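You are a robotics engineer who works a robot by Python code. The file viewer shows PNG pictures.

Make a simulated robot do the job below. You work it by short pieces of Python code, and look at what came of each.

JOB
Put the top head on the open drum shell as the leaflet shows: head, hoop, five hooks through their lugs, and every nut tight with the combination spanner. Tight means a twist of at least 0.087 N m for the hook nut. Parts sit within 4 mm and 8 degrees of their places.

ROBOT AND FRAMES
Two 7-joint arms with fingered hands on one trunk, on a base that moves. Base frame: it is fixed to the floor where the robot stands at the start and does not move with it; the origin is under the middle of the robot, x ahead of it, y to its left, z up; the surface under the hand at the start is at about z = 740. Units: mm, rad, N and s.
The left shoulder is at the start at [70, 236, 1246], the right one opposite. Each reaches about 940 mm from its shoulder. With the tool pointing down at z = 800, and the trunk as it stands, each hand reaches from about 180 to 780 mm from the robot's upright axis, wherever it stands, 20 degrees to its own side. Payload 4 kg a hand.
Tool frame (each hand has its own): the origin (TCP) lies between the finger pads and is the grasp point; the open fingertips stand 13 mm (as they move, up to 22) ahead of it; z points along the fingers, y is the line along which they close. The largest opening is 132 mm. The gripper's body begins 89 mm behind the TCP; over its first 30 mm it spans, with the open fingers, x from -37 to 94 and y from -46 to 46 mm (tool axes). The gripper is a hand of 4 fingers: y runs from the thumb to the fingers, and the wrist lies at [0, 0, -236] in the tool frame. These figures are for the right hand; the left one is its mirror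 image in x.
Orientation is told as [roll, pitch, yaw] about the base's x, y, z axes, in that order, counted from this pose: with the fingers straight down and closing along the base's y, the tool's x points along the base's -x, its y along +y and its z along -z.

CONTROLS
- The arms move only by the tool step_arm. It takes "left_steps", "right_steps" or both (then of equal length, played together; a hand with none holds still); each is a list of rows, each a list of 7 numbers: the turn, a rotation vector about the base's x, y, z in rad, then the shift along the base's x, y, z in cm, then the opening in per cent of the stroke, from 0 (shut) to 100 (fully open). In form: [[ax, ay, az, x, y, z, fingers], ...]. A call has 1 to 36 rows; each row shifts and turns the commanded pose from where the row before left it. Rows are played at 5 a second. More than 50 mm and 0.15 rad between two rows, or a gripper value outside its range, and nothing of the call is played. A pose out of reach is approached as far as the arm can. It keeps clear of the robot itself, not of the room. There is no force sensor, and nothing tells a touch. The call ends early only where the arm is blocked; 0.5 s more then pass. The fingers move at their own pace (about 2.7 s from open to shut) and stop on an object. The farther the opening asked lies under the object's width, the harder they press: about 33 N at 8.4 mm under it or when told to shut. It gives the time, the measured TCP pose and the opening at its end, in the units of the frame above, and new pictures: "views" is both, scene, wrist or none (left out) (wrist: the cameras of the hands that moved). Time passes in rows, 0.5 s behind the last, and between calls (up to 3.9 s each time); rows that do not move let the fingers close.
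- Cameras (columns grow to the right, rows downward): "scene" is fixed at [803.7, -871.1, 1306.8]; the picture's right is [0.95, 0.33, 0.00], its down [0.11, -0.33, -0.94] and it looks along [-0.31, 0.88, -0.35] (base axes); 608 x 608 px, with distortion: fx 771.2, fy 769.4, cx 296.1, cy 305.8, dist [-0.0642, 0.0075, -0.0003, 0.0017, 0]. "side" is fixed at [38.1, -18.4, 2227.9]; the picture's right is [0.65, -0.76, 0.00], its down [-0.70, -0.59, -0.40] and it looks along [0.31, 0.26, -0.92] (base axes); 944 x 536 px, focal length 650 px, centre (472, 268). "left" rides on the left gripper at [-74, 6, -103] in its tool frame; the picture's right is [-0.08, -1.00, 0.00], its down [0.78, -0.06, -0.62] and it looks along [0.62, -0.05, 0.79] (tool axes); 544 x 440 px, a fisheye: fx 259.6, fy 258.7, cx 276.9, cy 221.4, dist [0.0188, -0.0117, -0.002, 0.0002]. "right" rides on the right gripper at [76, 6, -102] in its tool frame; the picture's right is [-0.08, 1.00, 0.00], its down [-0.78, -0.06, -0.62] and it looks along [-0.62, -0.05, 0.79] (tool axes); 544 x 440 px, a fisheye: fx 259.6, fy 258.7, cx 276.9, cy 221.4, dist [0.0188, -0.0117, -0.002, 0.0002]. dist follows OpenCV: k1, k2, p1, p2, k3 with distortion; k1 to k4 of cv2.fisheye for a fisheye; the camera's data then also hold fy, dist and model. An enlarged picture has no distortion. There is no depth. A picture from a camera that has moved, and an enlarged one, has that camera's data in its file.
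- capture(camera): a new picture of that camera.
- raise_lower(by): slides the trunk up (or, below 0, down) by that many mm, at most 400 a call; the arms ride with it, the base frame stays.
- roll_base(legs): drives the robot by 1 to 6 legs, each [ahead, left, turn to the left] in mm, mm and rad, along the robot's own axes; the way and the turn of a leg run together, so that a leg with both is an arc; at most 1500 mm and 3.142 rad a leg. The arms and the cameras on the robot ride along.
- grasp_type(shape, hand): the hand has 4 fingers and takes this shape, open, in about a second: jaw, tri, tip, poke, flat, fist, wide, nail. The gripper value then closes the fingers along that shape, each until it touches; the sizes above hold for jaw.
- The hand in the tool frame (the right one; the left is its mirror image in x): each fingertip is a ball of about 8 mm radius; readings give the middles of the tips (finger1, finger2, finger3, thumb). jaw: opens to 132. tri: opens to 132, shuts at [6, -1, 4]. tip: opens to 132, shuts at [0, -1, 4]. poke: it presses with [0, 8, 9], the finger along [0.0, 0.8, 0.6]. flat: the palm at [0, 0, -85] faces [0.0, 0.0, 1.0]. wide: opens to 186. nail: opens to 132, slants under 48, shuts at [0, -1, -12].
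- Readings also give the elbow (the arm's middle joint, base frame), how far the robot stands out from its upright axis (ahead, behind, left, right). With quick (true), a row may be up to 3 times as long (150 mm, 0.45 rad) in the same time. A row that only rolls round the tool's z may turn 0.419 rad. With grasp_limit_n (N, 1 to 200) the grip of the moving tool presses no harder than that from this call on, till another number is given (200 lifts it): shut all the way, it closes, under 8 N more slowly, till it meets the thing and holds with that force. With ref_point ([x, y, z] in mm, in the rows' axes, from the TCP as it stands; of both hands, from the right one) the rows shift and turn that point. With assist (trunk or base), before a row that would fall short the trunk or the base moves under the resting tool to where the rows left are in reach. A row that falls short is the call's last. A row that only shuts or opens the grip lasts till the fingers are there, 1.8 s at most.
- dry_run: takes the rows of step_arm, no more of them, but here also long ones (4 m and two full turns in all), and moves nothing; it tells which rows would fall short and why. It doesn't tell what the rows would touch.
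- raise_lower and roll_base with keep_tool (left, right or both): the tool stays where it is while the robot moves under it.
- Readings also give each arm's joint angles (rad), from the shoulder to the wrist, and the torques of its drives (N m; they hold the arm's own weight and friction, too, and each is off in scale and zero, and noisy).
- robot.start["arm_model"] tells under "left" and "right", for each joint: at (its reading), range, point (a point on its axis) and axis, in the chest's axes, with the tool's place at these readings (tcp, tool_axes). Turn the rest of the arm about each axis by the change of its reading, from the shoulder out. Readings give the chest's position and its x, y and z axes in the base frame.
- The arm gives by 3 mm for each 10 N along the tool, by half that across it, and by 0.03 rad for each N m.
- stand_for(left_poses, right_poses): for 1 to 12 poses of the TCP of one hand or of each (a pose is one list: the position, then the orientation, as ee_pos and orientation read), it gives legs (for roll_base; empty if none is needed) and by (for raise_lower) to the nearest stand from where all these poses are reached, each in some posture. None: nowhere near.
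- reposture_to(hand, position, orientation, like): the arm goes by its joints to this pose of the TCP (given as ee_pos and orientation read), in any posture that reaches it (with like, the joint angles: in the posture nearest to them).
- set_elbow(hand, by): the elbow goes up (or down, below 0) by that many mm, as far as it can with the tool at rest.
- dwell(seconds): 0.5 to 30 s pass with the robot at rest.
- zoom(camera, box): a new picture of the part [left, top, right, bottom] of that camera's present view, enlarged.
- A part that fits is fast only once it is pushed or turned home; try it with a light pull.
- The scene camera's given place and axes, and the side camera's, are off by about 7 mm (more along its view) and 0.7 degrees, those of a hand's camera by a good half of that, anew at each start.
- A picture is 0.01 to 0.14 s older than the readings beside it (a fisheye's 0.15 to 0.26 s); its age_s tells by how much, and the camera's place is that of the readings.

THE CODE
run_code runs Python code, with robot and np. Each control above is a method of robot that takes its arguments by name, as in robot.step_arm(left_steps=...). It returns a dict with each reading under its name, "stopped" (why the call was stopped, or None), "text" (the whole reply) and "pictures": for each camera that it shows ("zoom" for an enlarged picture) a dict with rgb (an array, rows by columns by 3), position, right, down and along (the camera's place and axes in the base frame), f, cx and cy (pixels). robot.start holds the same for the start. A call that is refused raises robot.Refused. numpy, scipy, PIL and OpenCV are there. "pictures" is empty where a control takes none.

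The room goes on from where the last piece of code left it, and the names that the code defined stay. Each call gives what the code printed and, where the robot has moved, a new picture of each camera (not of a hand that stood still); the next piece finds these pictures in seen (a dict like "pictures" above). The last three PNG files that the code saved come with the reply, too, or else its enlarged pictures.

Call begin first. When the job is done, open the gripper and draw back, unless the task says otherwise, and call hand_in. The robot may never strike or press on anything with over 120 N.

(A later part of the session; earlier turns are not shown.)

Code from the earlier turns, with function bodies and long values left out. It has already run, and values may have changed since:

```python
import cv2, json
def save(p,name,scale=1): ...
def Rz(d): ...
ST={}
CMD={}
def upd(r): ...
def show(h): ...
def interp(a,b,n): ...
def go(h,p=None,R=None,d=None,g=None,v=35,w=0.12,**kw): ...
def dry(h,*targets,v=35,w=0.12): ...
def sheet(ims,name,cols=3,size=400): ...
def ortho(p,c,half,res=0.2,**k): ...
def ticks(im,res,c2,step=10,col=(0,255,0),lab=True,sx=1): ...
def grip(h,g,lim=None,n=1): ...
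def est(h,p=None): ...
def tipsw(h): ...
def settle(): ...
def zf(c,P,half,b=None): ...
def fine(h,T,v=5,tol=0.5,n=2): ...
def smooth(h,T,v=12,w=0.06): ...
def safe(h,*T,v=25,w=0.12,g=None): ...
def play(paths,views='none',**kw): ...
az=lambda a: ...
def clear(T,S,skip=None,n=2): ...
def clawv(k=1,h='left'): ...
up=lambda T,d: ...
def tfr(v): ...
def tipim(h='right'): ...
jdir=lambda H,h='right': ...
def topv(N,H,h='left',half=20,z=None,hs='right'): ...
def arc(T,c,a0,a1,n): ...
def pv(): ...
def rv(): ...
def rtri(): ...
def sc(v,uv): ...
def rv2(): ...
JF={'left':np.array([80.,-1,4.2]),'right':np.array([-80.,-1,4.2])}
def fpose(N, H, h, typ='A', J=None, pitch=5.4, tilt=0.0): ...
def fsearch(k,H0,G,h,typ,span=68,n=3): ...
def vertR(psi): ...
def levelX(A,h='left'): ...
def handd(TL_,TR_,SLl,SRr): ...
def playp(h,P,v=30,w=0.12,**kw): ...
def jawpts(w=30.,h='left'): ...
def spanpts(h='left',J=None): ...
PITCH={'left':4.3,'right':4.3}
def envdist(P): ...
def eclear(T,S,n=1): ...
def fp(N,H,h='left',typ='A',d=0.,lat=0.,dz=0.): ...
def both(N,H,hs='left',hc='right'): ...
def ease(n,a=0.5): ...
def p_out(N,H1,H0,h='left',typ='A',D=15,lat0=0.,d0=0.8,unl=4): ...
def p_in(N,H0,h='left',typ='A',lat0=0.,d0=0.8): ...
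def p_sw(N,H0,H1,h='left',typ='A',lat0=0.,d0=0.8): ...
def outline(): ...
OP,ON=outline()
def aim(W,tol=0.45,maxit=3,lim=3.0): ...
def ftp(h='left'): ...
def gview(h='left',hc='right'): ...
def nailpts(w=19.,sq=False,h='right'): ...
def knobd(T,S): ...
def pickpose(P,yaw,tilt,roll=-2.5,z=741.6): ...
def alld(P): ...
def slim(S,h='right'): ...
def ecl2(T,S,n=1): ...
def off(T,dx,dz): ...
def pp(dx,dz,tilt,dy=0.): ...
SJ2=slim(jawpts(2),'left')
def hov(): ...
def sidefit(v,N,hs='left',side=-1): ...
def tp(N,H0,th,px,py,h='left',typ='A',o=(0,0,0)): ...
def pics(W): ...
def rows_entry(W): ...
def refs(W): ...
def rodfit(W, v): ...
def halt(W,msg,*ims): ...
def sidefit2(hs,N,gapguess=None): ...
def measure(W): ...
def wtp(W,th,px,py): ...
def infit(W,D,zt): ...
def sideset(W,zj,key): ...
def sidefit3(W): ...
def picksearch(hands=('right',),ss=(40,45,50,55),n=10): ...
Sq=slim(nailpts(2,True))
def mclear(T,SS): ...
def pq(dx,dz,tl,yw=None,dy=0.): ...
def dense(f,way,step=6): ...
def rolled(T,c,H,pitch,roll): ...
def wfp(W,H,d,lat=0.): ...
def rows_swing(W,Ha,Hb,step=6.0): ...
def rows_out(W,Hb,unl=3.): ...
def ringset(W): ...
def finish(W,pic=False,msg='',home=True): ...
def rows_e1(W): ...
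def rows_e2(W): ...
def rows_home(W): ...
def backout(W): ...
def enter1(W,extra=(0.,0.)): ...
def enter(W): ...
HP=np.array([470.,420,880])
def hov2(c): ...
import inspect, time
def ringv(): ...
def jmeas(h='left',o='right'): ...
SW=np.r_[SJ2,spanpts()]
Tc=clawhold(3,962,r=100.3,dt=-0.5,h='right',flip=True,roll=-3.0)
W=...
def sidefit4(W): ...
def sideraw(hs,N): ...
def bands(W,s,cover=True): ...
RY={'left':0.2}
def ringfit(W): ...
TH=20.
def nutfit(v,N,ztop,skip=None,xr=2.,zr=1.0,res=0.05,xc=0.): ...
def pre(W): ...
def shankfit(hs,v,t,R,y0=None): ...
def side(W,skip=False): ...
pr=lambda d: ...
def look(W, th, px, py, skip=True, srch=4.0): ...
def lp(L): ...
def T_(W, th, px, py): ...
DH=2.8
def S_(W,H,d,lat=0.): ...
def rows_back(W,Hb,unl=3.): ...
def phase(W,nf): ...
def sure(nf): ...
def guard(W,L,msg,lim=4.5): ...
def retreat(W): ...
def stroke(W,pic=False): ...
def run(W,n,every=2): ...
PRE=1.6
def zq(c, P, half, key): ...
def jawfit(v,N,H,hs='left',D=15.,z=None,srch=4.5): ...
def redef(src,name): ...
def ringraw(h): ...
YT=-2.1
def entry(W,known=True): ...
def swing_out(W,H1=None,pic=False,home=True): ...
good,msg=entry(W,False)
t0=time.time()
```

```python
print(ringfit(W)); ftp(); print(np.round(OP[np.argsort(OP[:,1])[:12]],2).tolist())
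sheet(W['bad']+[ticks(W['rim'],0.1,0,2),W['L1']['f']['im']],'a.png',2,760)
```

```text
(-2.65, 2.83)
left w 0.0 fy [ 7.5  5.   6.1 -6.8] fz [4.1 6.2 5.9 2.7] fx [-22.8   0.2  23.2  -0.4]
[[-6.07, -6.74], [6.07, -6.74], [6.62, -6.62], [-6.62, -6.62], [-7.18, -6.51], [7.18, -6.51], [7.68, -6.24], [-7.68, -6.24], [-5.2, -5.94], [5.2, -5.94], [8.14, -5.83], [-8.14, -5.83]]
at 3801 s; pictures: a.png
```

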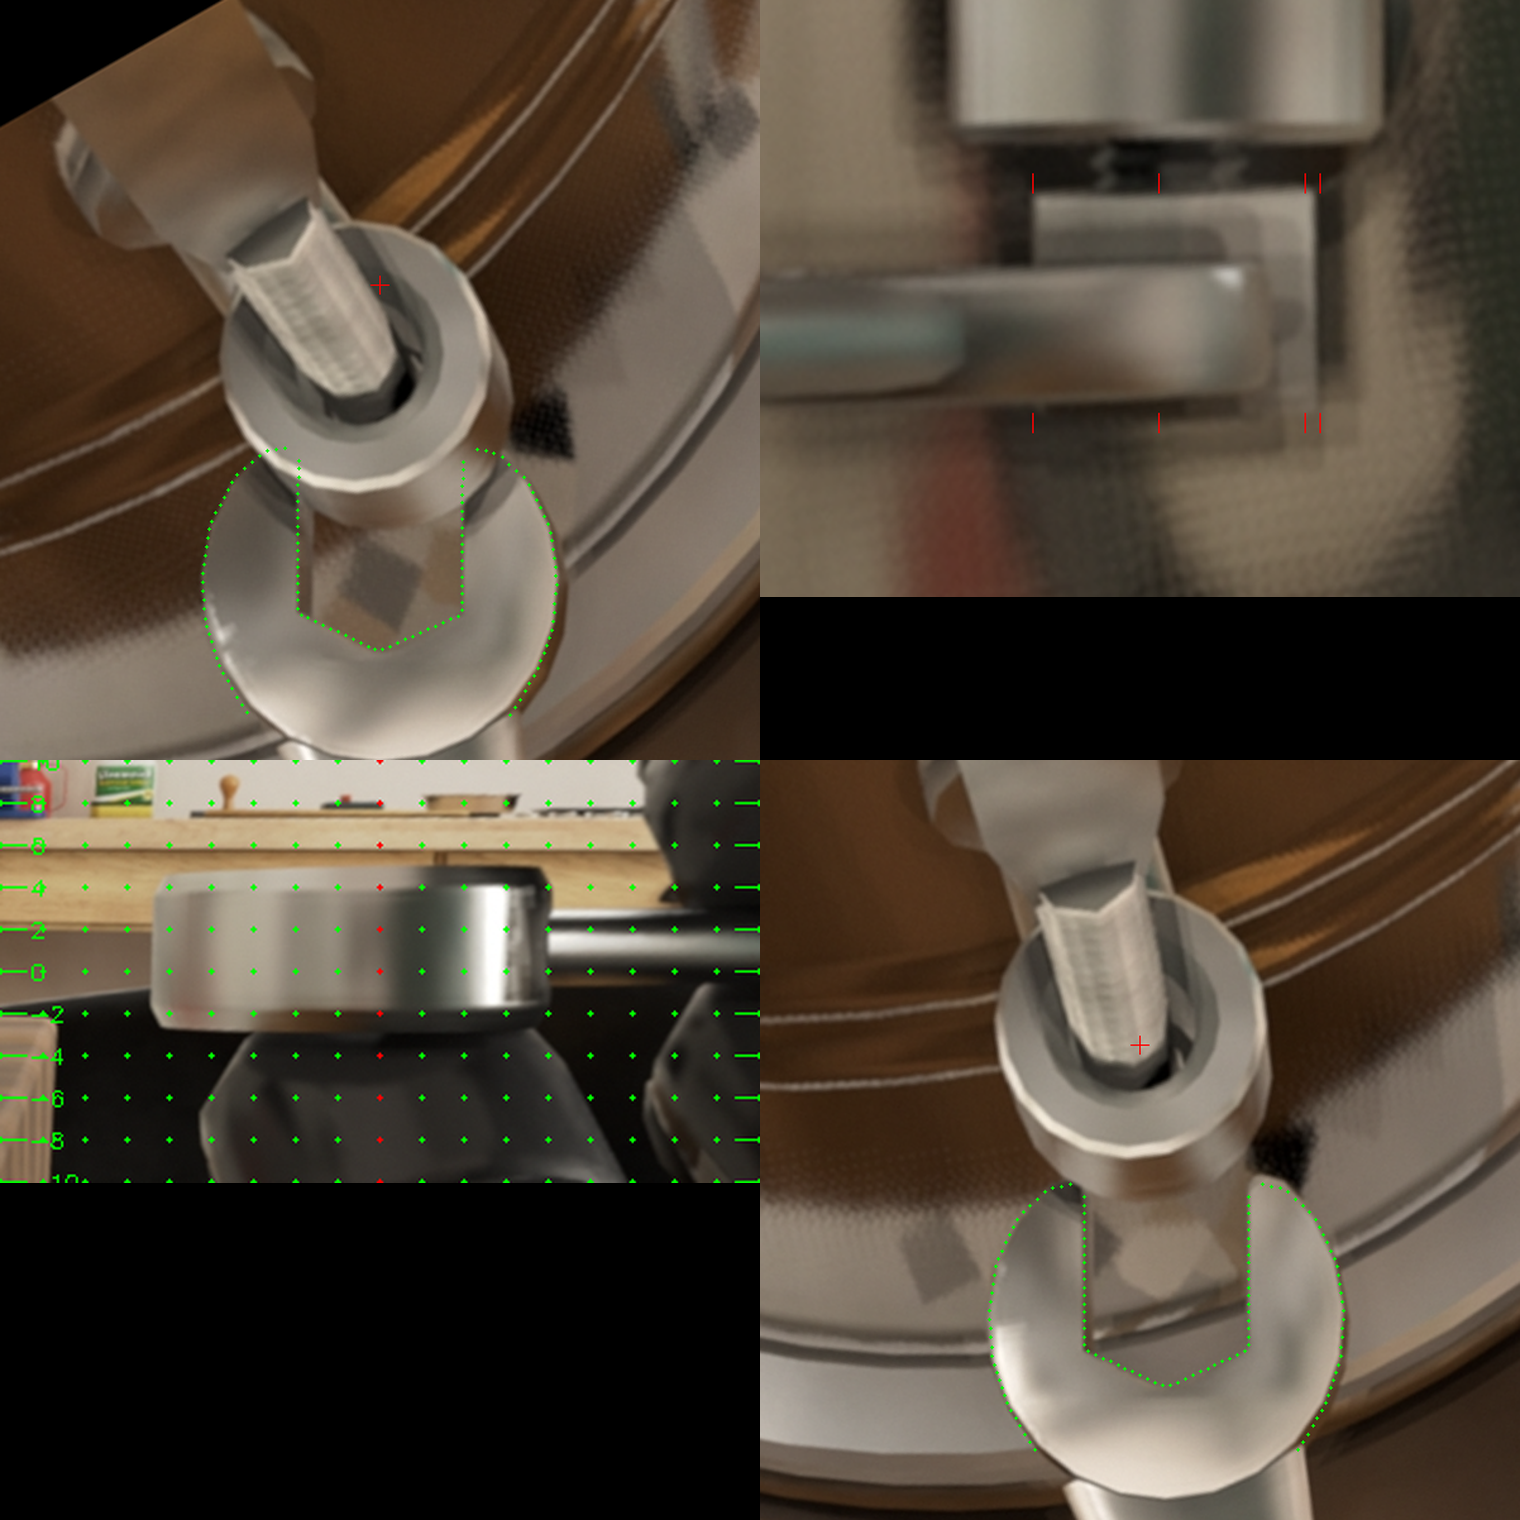

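```python
def circfit(v,c,srch=8.,Rs=(5.5,8.0)):
    res=0.08; im=ortho(v,c,20,res); n=im.shape[0]; c0=(n-1)//2; I=cv2.GaussianBlur(im.astype(np.float32),(0,0),2.0); gx=cv2.Sobel(I,-1,1,0,ksize=1); gy=cv2.Sobel(I,-1,0,1,ksize=1); r=int(srch/res); S=np.zeros((2*r+1,2*r+1))
    for a in np.radians(np.arange(0,180,7.5)):
        cs,sn=np.cos(a),np.sin(a); M=np.sqrt(np.linalg.norm(gx*cs+gy*sn,axis=-1))-np.sqrt(np.linalg.norm(gy*cs-gx*sn,axis=-1))
        for R_ in Rs:
            for s in (1,-1): x=c0+int(round(s*R_*cs/res)); y=c0+int(round(s*R_*sn/res)); S+=M[y-r:y+r+1,x-r:x+r+1]
    j,i=np.unravel_index(S.argmax(),S.shape); im=im.copy()
    for R_ in Rs: cv2.circle(im,(c0+i-r,c0+j-r),int(R_/res),(0,255,0),1)
    return c+(i-r)*res*np.array([0,-1.,0])+(j-r)*res*np.array([-1.,0,0]),S.max()/(48*len(Rs)),im
play({'left':[T_(W,TH,7.,-20),T_(W,TH,7.,-28)]}); gap3=W['gap']+0.03
grip('right',14,7,n=3); cl=clawv(3,'right'); smooth('right',up(Tc,45),v=12)
JF['left']=np.array([97.6,-3.,2.5]); HH=45.; Nh=HP-az(HH)*55
Ta=fp(W['N'],50,d=35,dz=-4); Tb=fp(Nh,HH); PP=interp(CMD['left'],Ta,5)+interp(Ta,Tb,8); print(min(clear(T,SW,n=1)[0][0] for T in PP),min(ecl2(T,SW)[0][0] for T in PP))
safe('left',Ta,Tb,v=15); TRh=pickpose(HP,HH+180,0,z=878); safe('right',up(TRh,110),up(TRh,32),v=20); settle()
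RY['left']=-1.1; t,R=est('left'); vs=zf('left',t+R@JF['left']-R[:,0]*9,35); k_=shankfit('left',vs,t,R); print(pr(k_))
Jz=k_['P'][2]; Rg=t+R@[-25.6,-1.1,4.]; RGm,sc_,imr=circfit(zf('right',Rg,30),Rg+[0,0,3.85]); J0=t+R@JF['left']; f=jawfit(zf('right',J0,28),J0+jdir(HH,'left')*15,HH,'left',z=Jz+2.15,srch=5)
j=jdir(HH,'left'); Jm=J0-j*f['dep']+Rz(90)@j*f['lat']; Jm[2]=Jz; RGm[2]-=3.85; d=RGm-Jm; print(Jm,RGm,sc_,pr(f),np.linalg.norm(d),np.degrees(np.arctan2(d[1],d[0])))
sheet([imr,f['im'],k_['im'],cl]+hov2(Jm+d*55/124),'a.png',3,520)
```

```text
9.4 18.5
{'s': 5.2, 'y55': -2.48, 'sl': -1.5, 'sl2': -1.01, 'th': 3.5, 'yj': -3.23, 'P': [428.43, 384.55, 880.26]}
[434.524 377.422 880.257] [520.497 465.928 877.346] 4.530443814356439 {'lat': 4.16, 'dep': 0.32, 'ang': 1.5, 's': 2.04} 123.42247301753082 45.83159469576538
at 3813 s; pictures: scene, right, left, side, a.png
```

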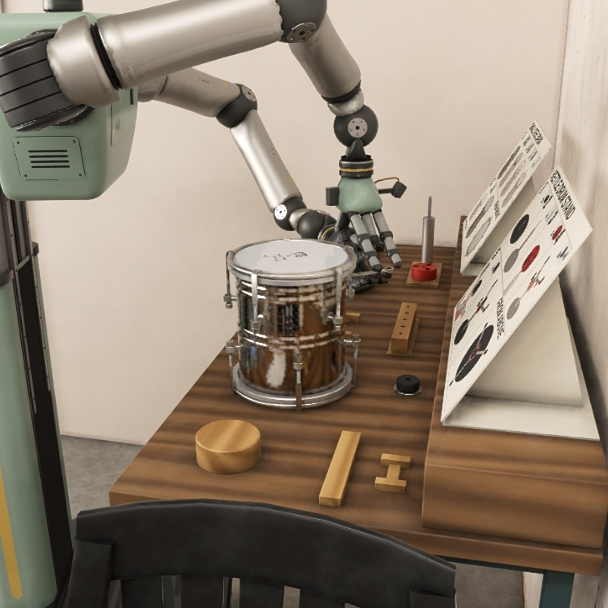

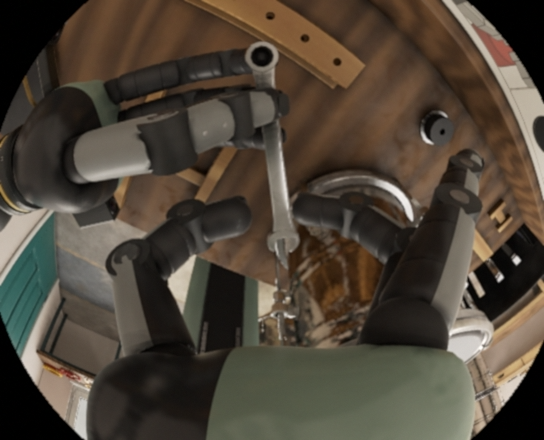

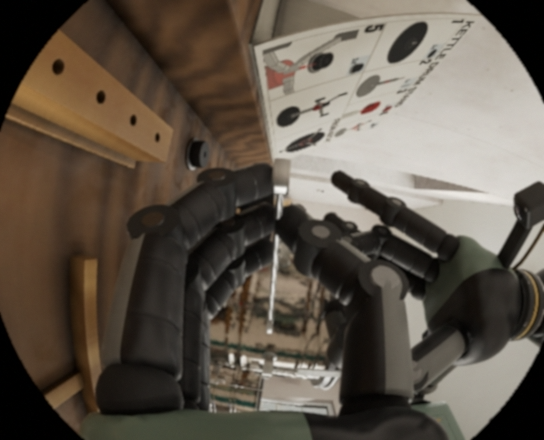

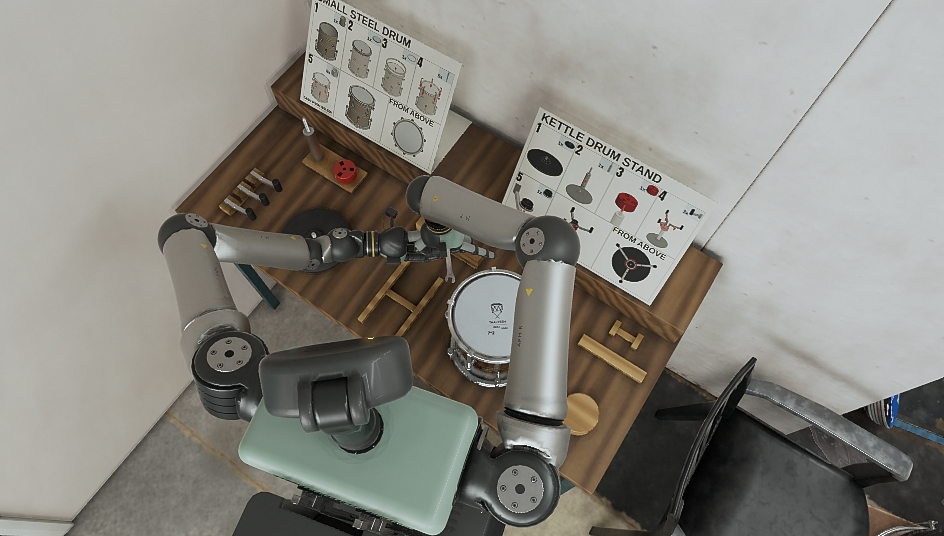

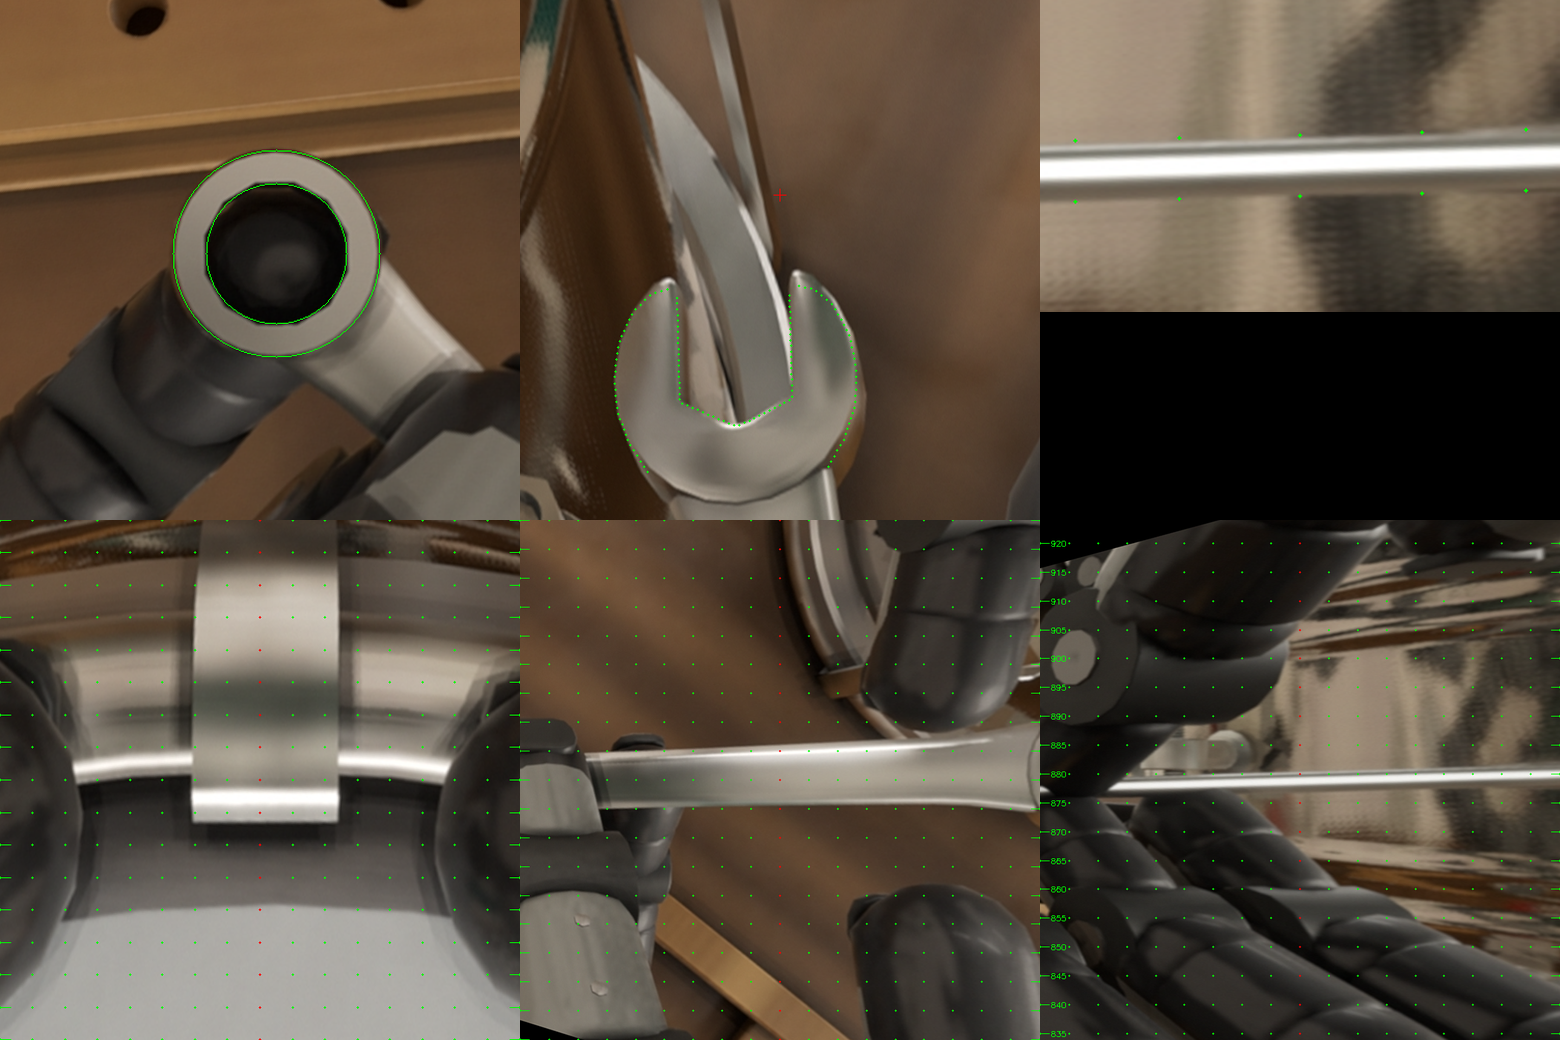

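```python
P=Jm+d*56/124; HH=float(np.degrees(np.arctan2(d[1],d[0]))); TRh=pickpose(P,HH+180,0,z=P[2]-2)
smooth('right',up(TRh,14),v=8); print(fine('right',TRh,v=4)); a=hov2(P)
grip('right',0,5,n=2); settle(); settle(); tw=tipsw('right'); print(ST['right_grip_width'],tw[[1,3]],P)
b=hov2(P); sheet(a+b,'a.png',2,600)
```

```text
[ 0.768 -0.107  0.384]
2.9 [[481.029 409.902 885.108]
 [465.274 426.208 885.843]] [473.351 417.392 878.943]
at 3821 s; pictures: scene, right, side, a.png
```

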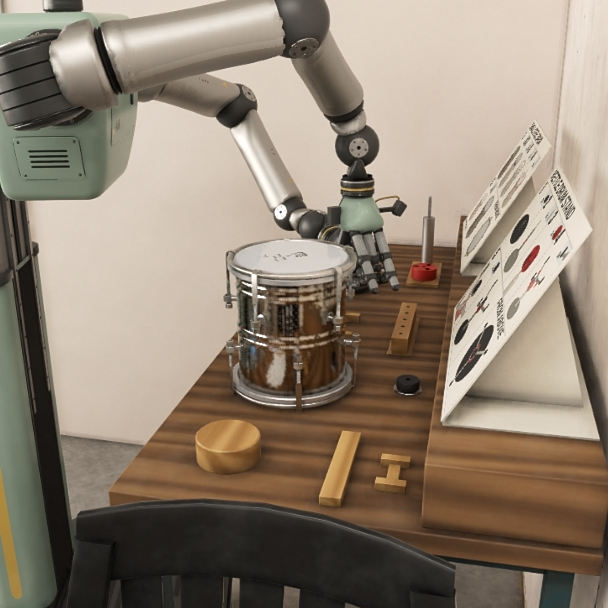

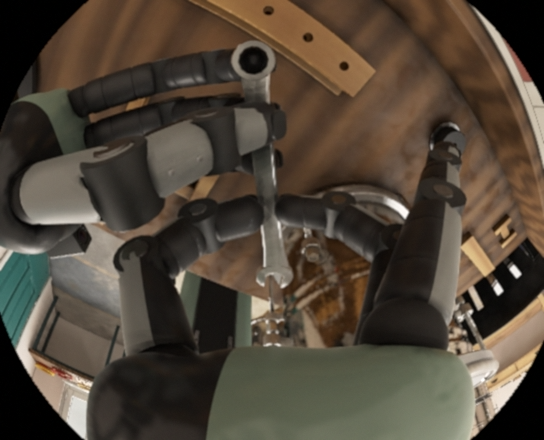

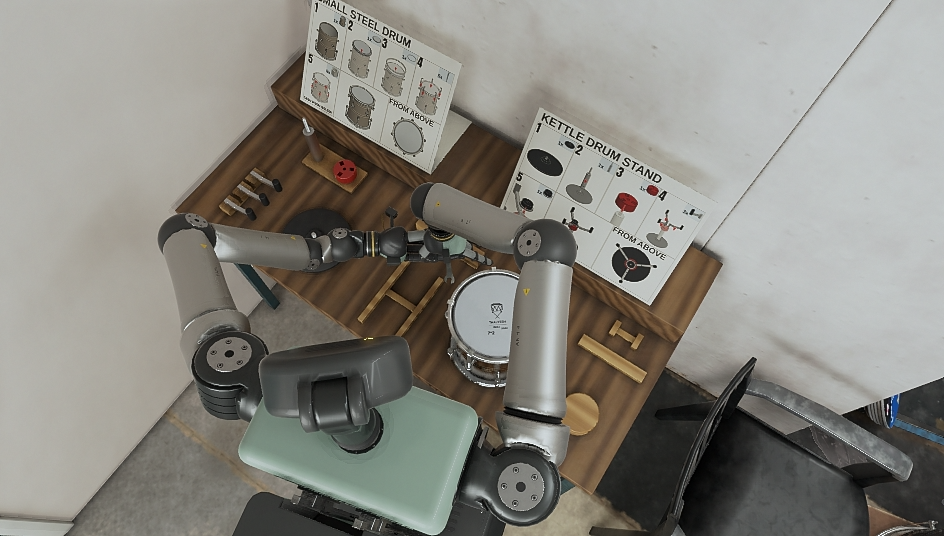

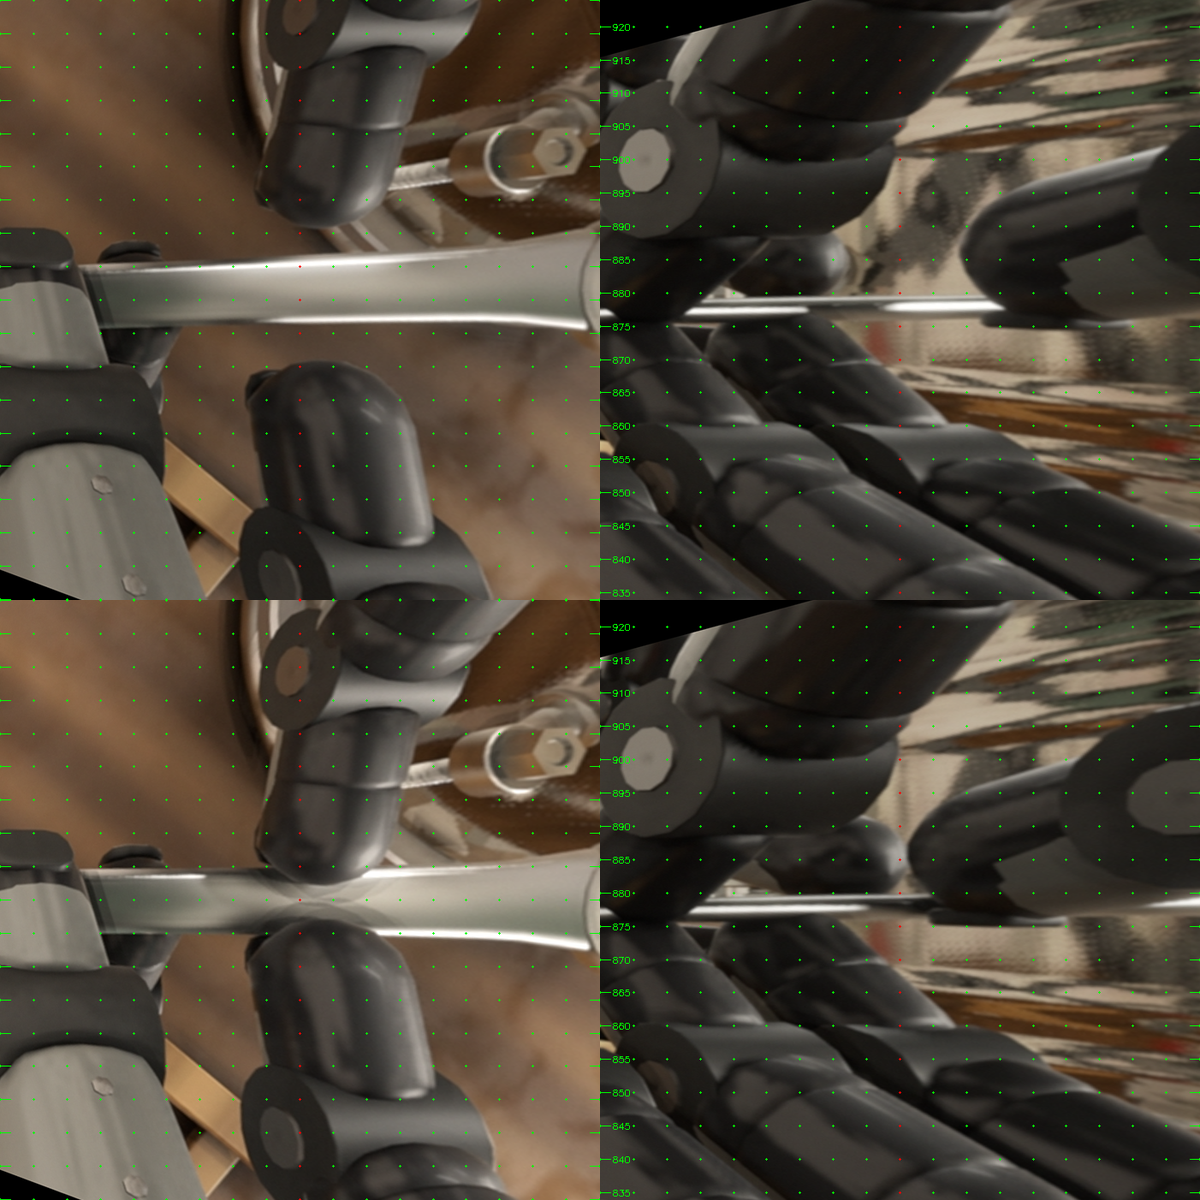

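```python
grip('left',6,8,n=2); grip('left',14,8,n=2); settle(); print(ST['right_grip_width'])
def ends(P,HH,zr,zj,o='right'):
    Rg=P+az(HH)*68; Rg[2]=zr; RGm,sc_,imr=circfit(zf(o,Rg,30),Rg+[0,0,3.85]); RGm[2]-=3.85
    J0=P-az(HH)*56; J0[2]=zj; h='left' if o=='right' else 'right'; j=jdir(HH,h); f=jawfit(zf(o,J0,28),J0+j*15,HH,h,z=zj+2.15,srch=7)
    Jm=J0-j*f['dep']+Rz(90)@j*f['lat']; d=RGm-Jm; H=float(np.degrees(np.arctan2(d[1],d[0])))
    print('ring',RGm,round(sc_,2),'jaw',Jm,pr(f),'len',round(np.linalg.norm(d),1),'H',round(H,1)); return RGm,Jm,H,[imr,f['im']]
RG,Jm,HH,ims=ends(P,HH,877.,880.)
JF['left']=np.array([124.,-0.8,4.3]); PITCH['left']=5.5
TLh=fp(RG-az(HH)*124,HH); print(TLh[0]-CMD['left'][0]); smooth('left',TLh,v=6); print(fine('left',TLh,v=3,tol=0.4,n=2))
def ringv(i=1):
    vr=zf('right',RG,30); vl=zf('left',RG,30); t,R=est('left'); ft=t+np.array(ST['left_fingertips'])@R.T; f1=ft[i]
    a=ticks(ortho(vr,np.r_[RG[:2],RG[2]+3.5],21,0.06,ex=-az(HH),ey=az(HH+90)),0.06,0,2,lab=False)
    b=ticks(ortho(vl,RG,21,0.06,ex=az(HH+180),ey=(0,0,-1)),0.06,RG[2],2)
    for f1 in ft[[i,3]]: print('tip-RG',round((f1-RG)@az(HH),1),round((f1-RG)@az(HH+90),1),round((f1-RG)[2],1))
    return [a,b]
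sheet(ims+ringv(),'a.png',2,600)
```

```text
2.9
ring [520.811 466.248 877.   ] 4.39 jaw [434.551 380.257 880.   ] {'lat': -2.48, 'dep': 1.76, 'ang': -1.0, 's': 2.21} len 121.8 H 44.9
[19.619 17.205 -0.701]
[ 0.124 -0.3   -0.056]
tip-RG -0.7 0.7 -17.3
tip-RG -0.7 -0.6 18.1
at 3827 s; pictures: scene, left, side, a.png
```

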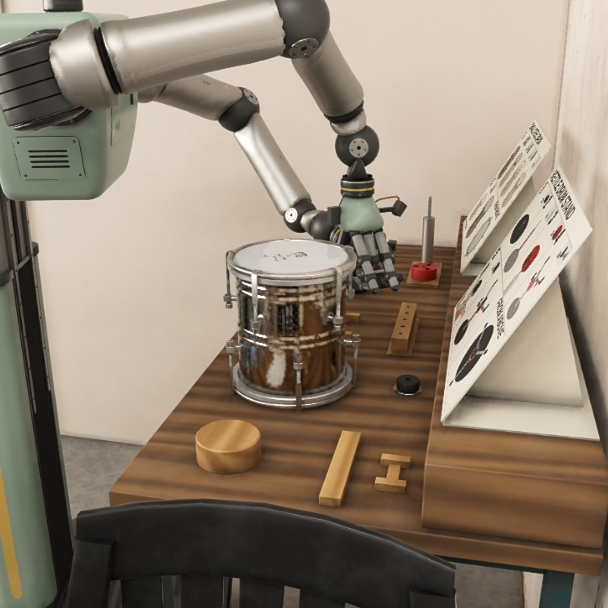

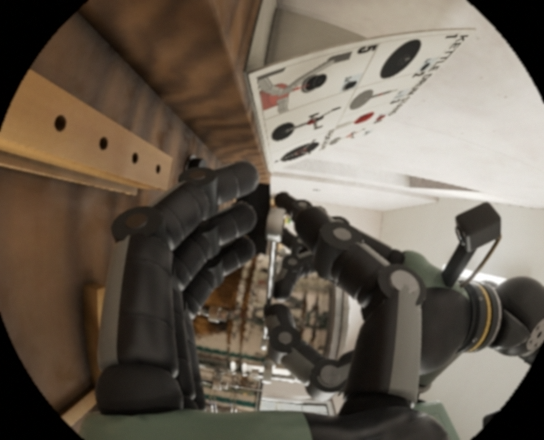

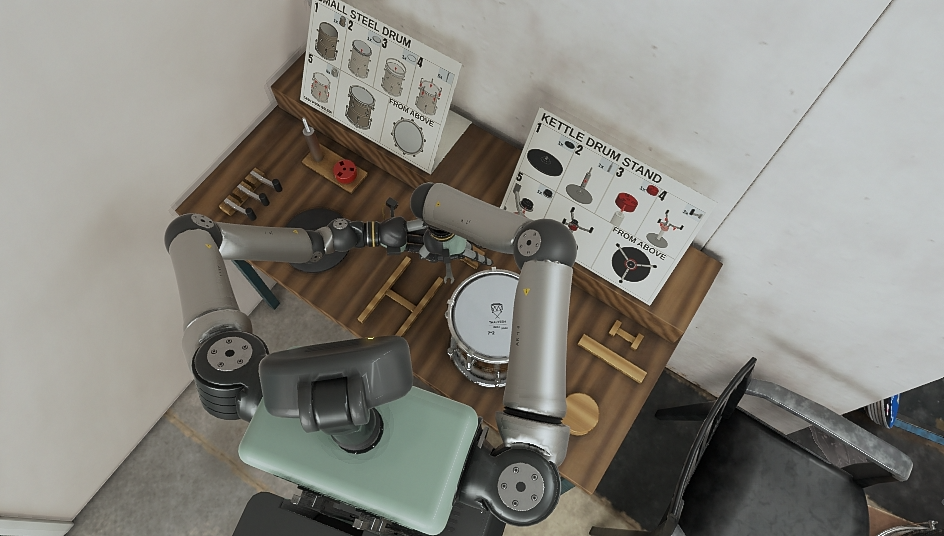

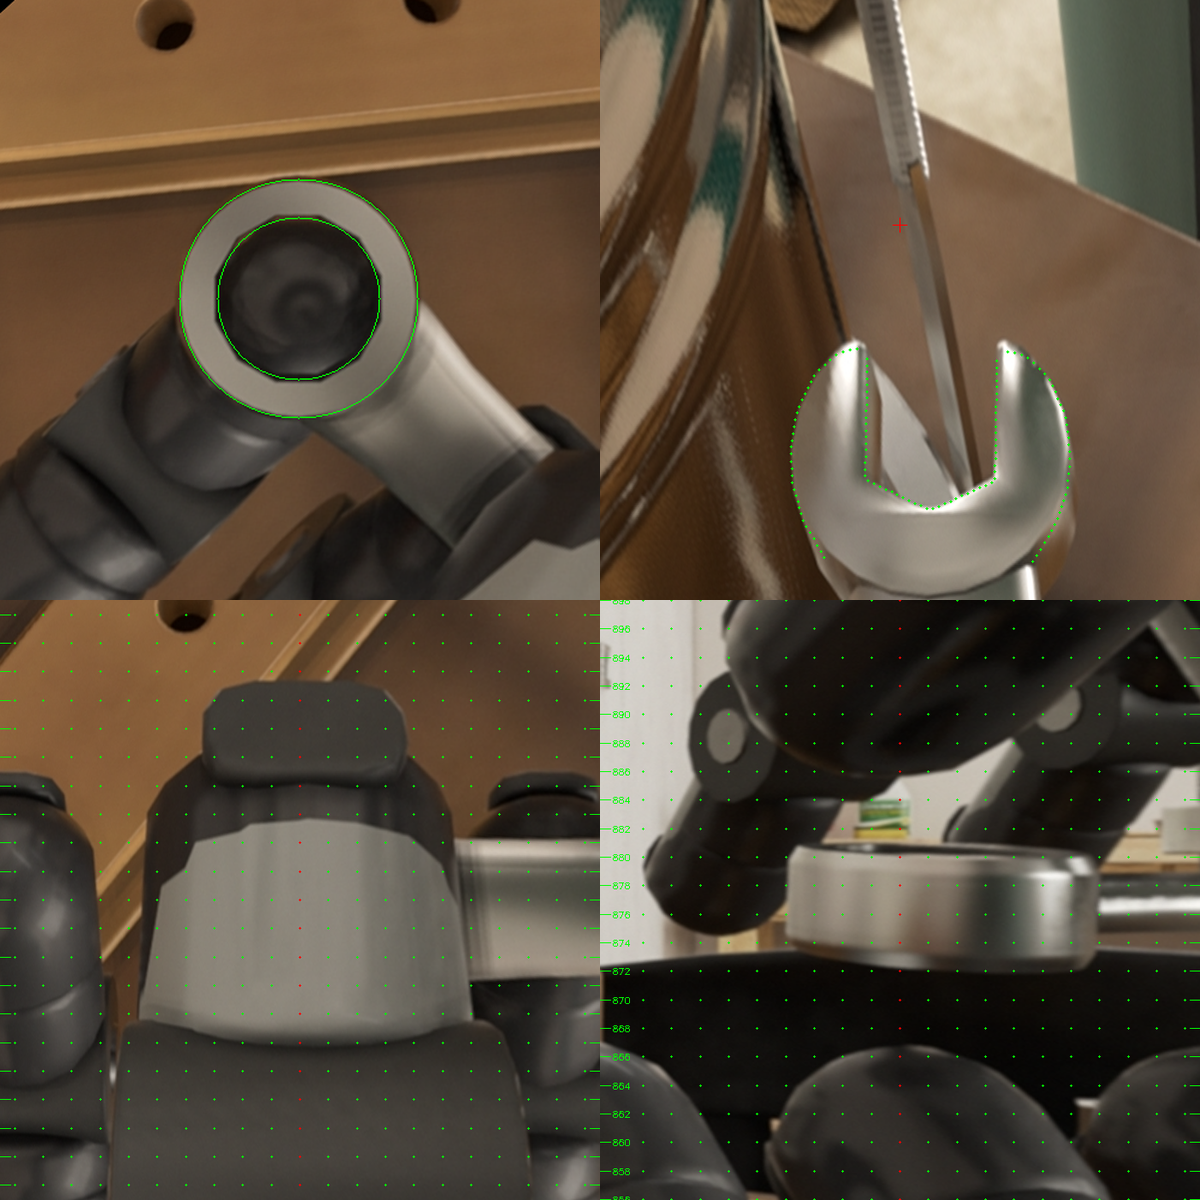

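```python
go('left',d=az(HH+90)*2.2-az(HH)*0.7+[0,0,0.3],v=1); settle(); a=ringv()
grip('left',7,8,n=2); settle(); b=ringv()
sheet(a+b,'a.png',2,600)
```

```text
tip-RG -0.9 2.9 -17.2
tip-RG -0.8 1.6 18.1
tip-RG -0.3 2.6 -12.0
tip-RG -0.6 0.0 13.1
at 3831 s; pictures: scene, left, side, a.png
```

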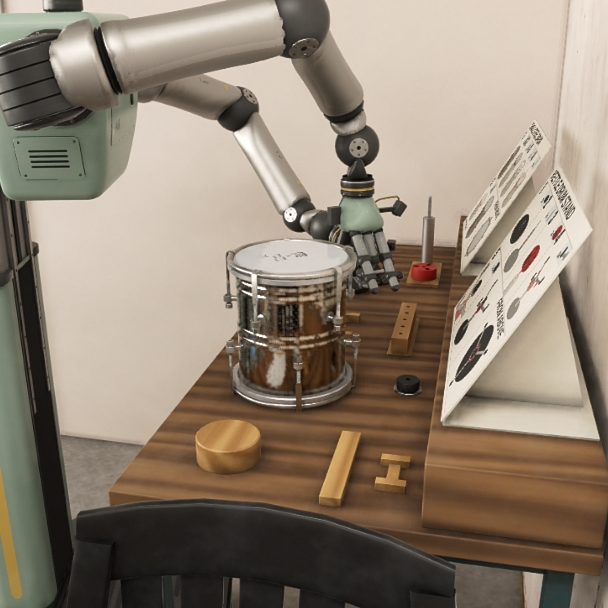

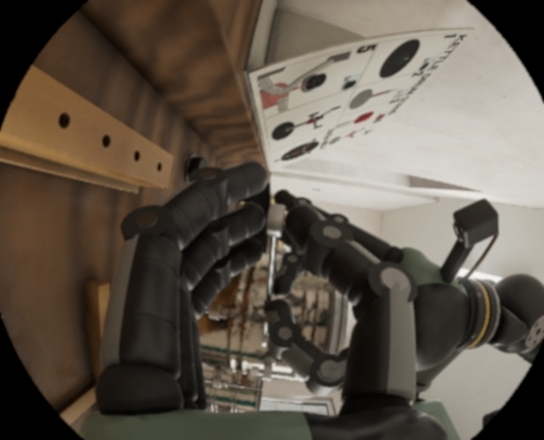

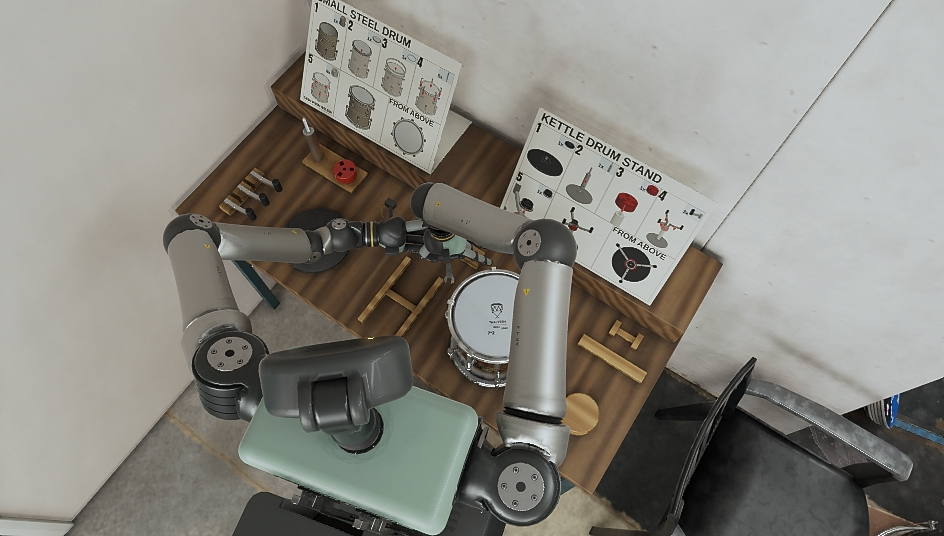

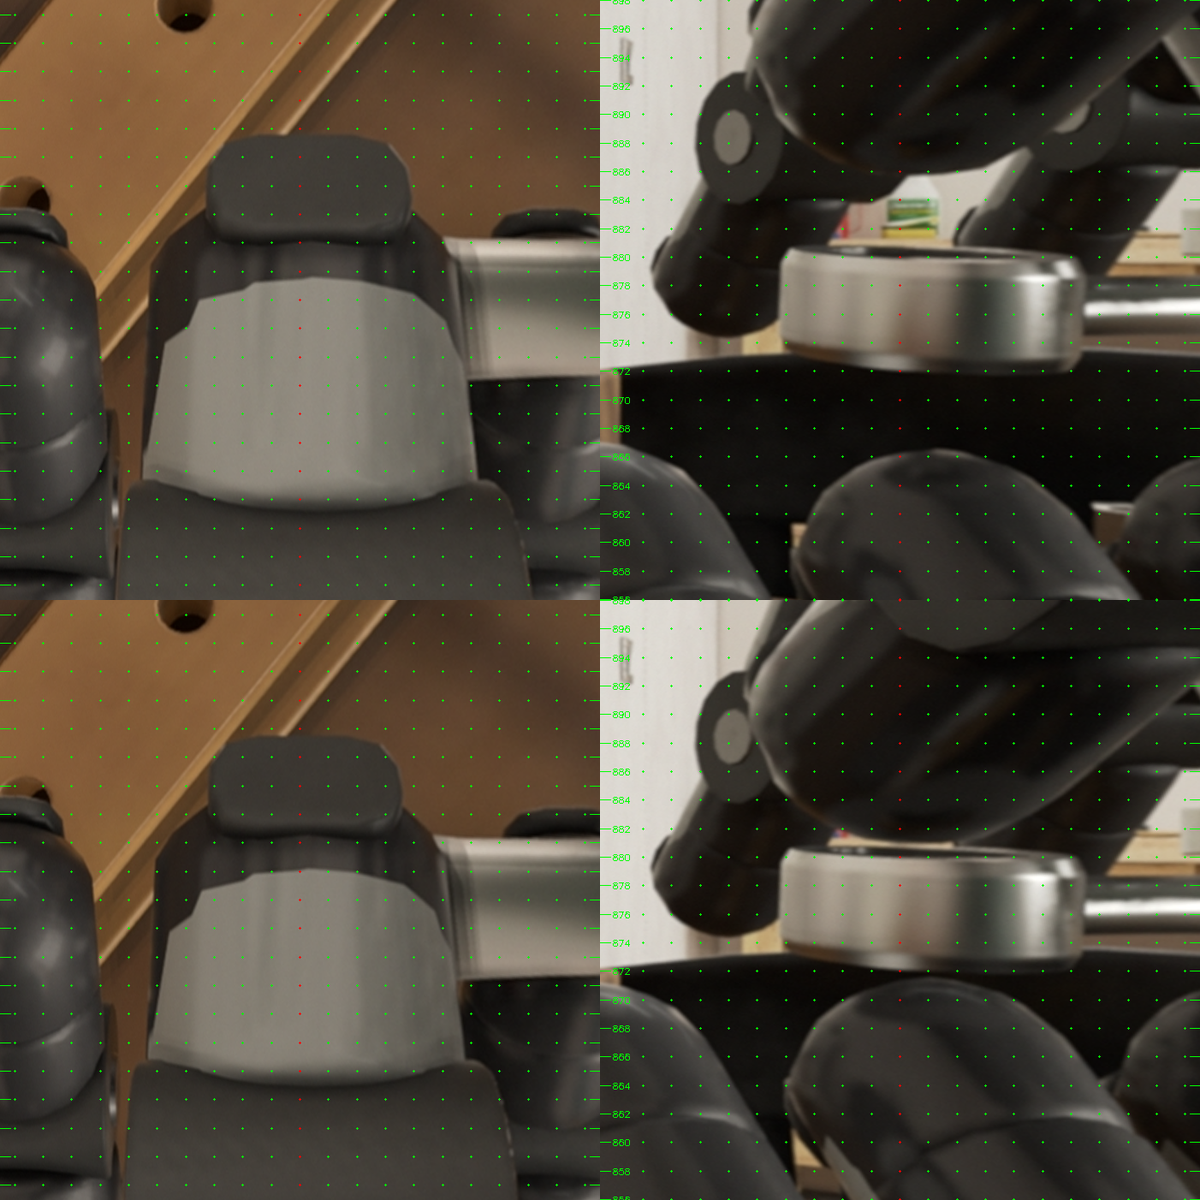

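```python
grip('left',0,8,n=2); settle(); settle(); ftp(); a=ringv()
def longv(h='left'):
    t,R=est(h); sg=np.sign(JF[h][0]); c=t+R@[62*sg,0,4.3]; v=zf(h,t+R@[40*sg,0,4.3],60)
    return ticks(ortho(v,c,(78,16),0.11,ex=R[:,0]*sg,ey=R[:,1]),0.11,0,4)
l0=longv(); grip('right',6.5,5,n=2); settle(); print(ST['right_grip_width']); l1=longv(); upd(robot.dwell(seconds=3)); l2=longv(); ftp()
save(np.vstack([l0,l1,l2]),'b.png'); sheet(a+ringv(),'a.png',4,400)
```

```text
left w 0.0 fy [ 1.8  9.1  8.9 -8.4] fz [4.5 4.7 4.6 2.7] fx [-22.9   0.2  22.4   0.2]
tip-RG -0.6 2.2 -9.8
tip-RG -0.7 2.4 7.8
9.7
left w 0.0 fy [ 1.8  9.1  8.9 -8.6] fz [4.5 4.7 4.6 4.2] fx [-22.9   0.2  22.4  -0.4]
tip-RG -0.4 2.3 -9.9
tip-RG 0.1 1.1 7.8
at 3838 s; pictures: scene, right, left, side, b.png, a.png
```

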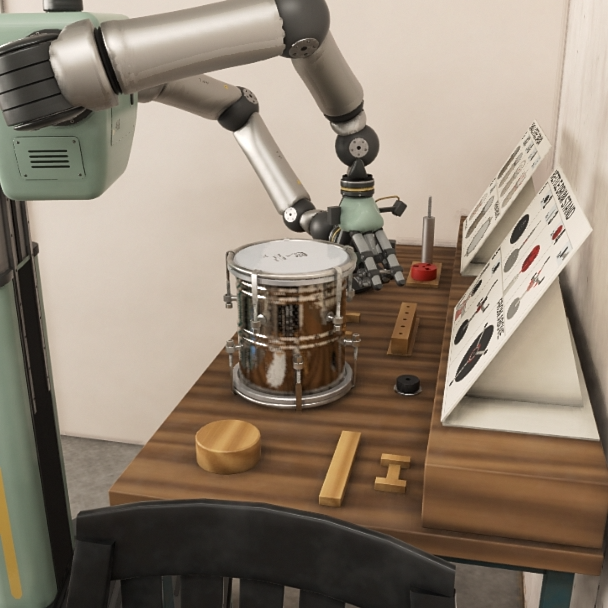

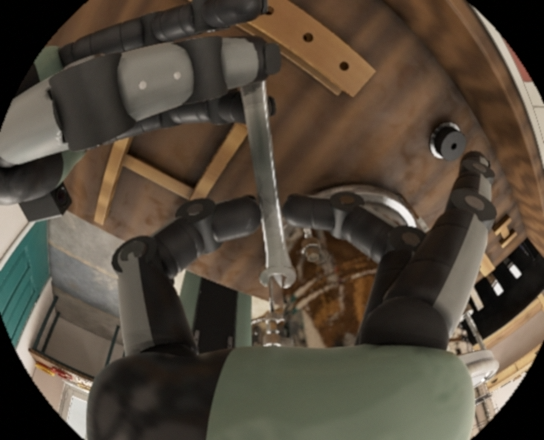

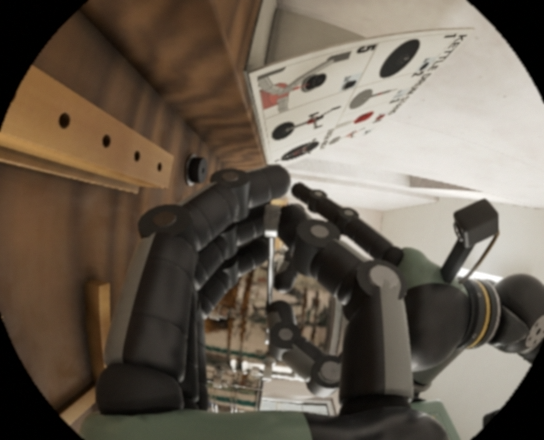

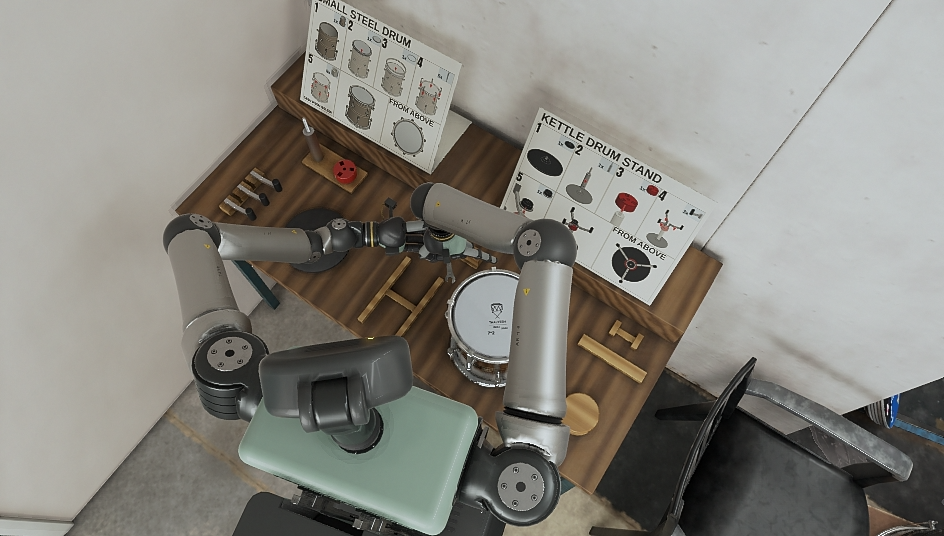

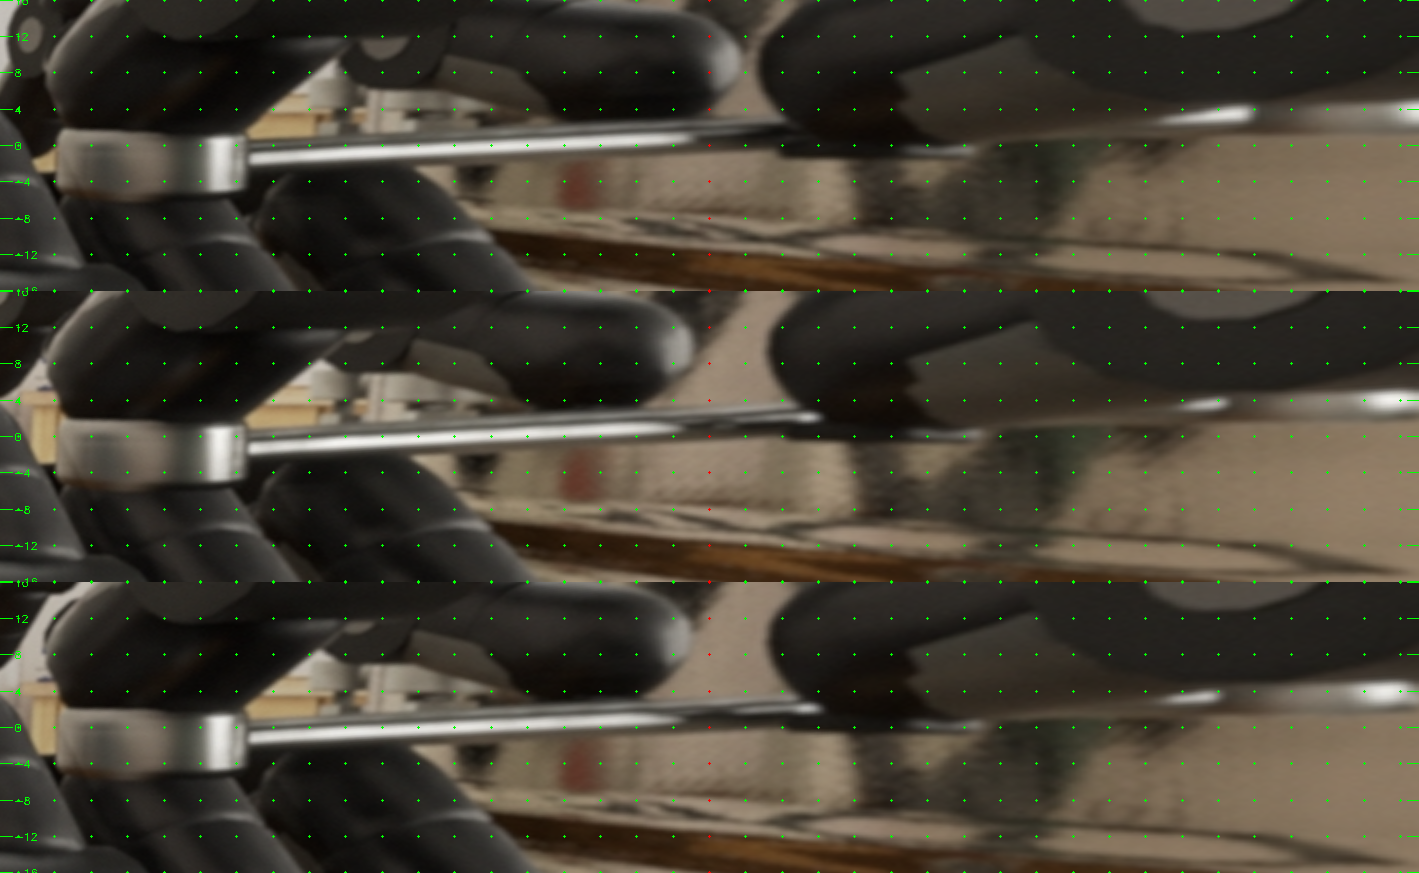

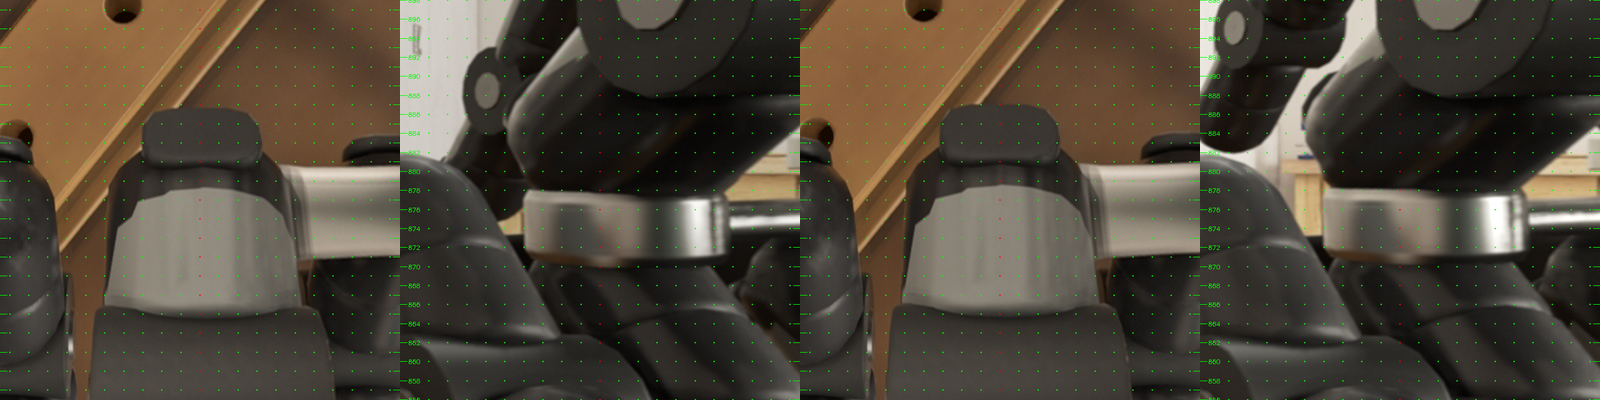

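```python
grip('right',14,5,n=2); settle(); l0=longv(); smooth('right',up(TRh,32),v=5); l1=longv(); upd(robot.dwell(seconds=6)); l2=longv(); upd(robot.dwell(seconds=10)); l3=longv(); ftp()
save(np.vstack([l0,l1,l2,l3]),'b.png')
```

```text
left w 0.0 fy [ 1.8  9.1  8.5 -8.6] fz [4.5 4.7 5.  4.2] fx [-22.9   0.2  23.7  -0.4]
at 3860 s; pictures: scene, right, side, b.png
```

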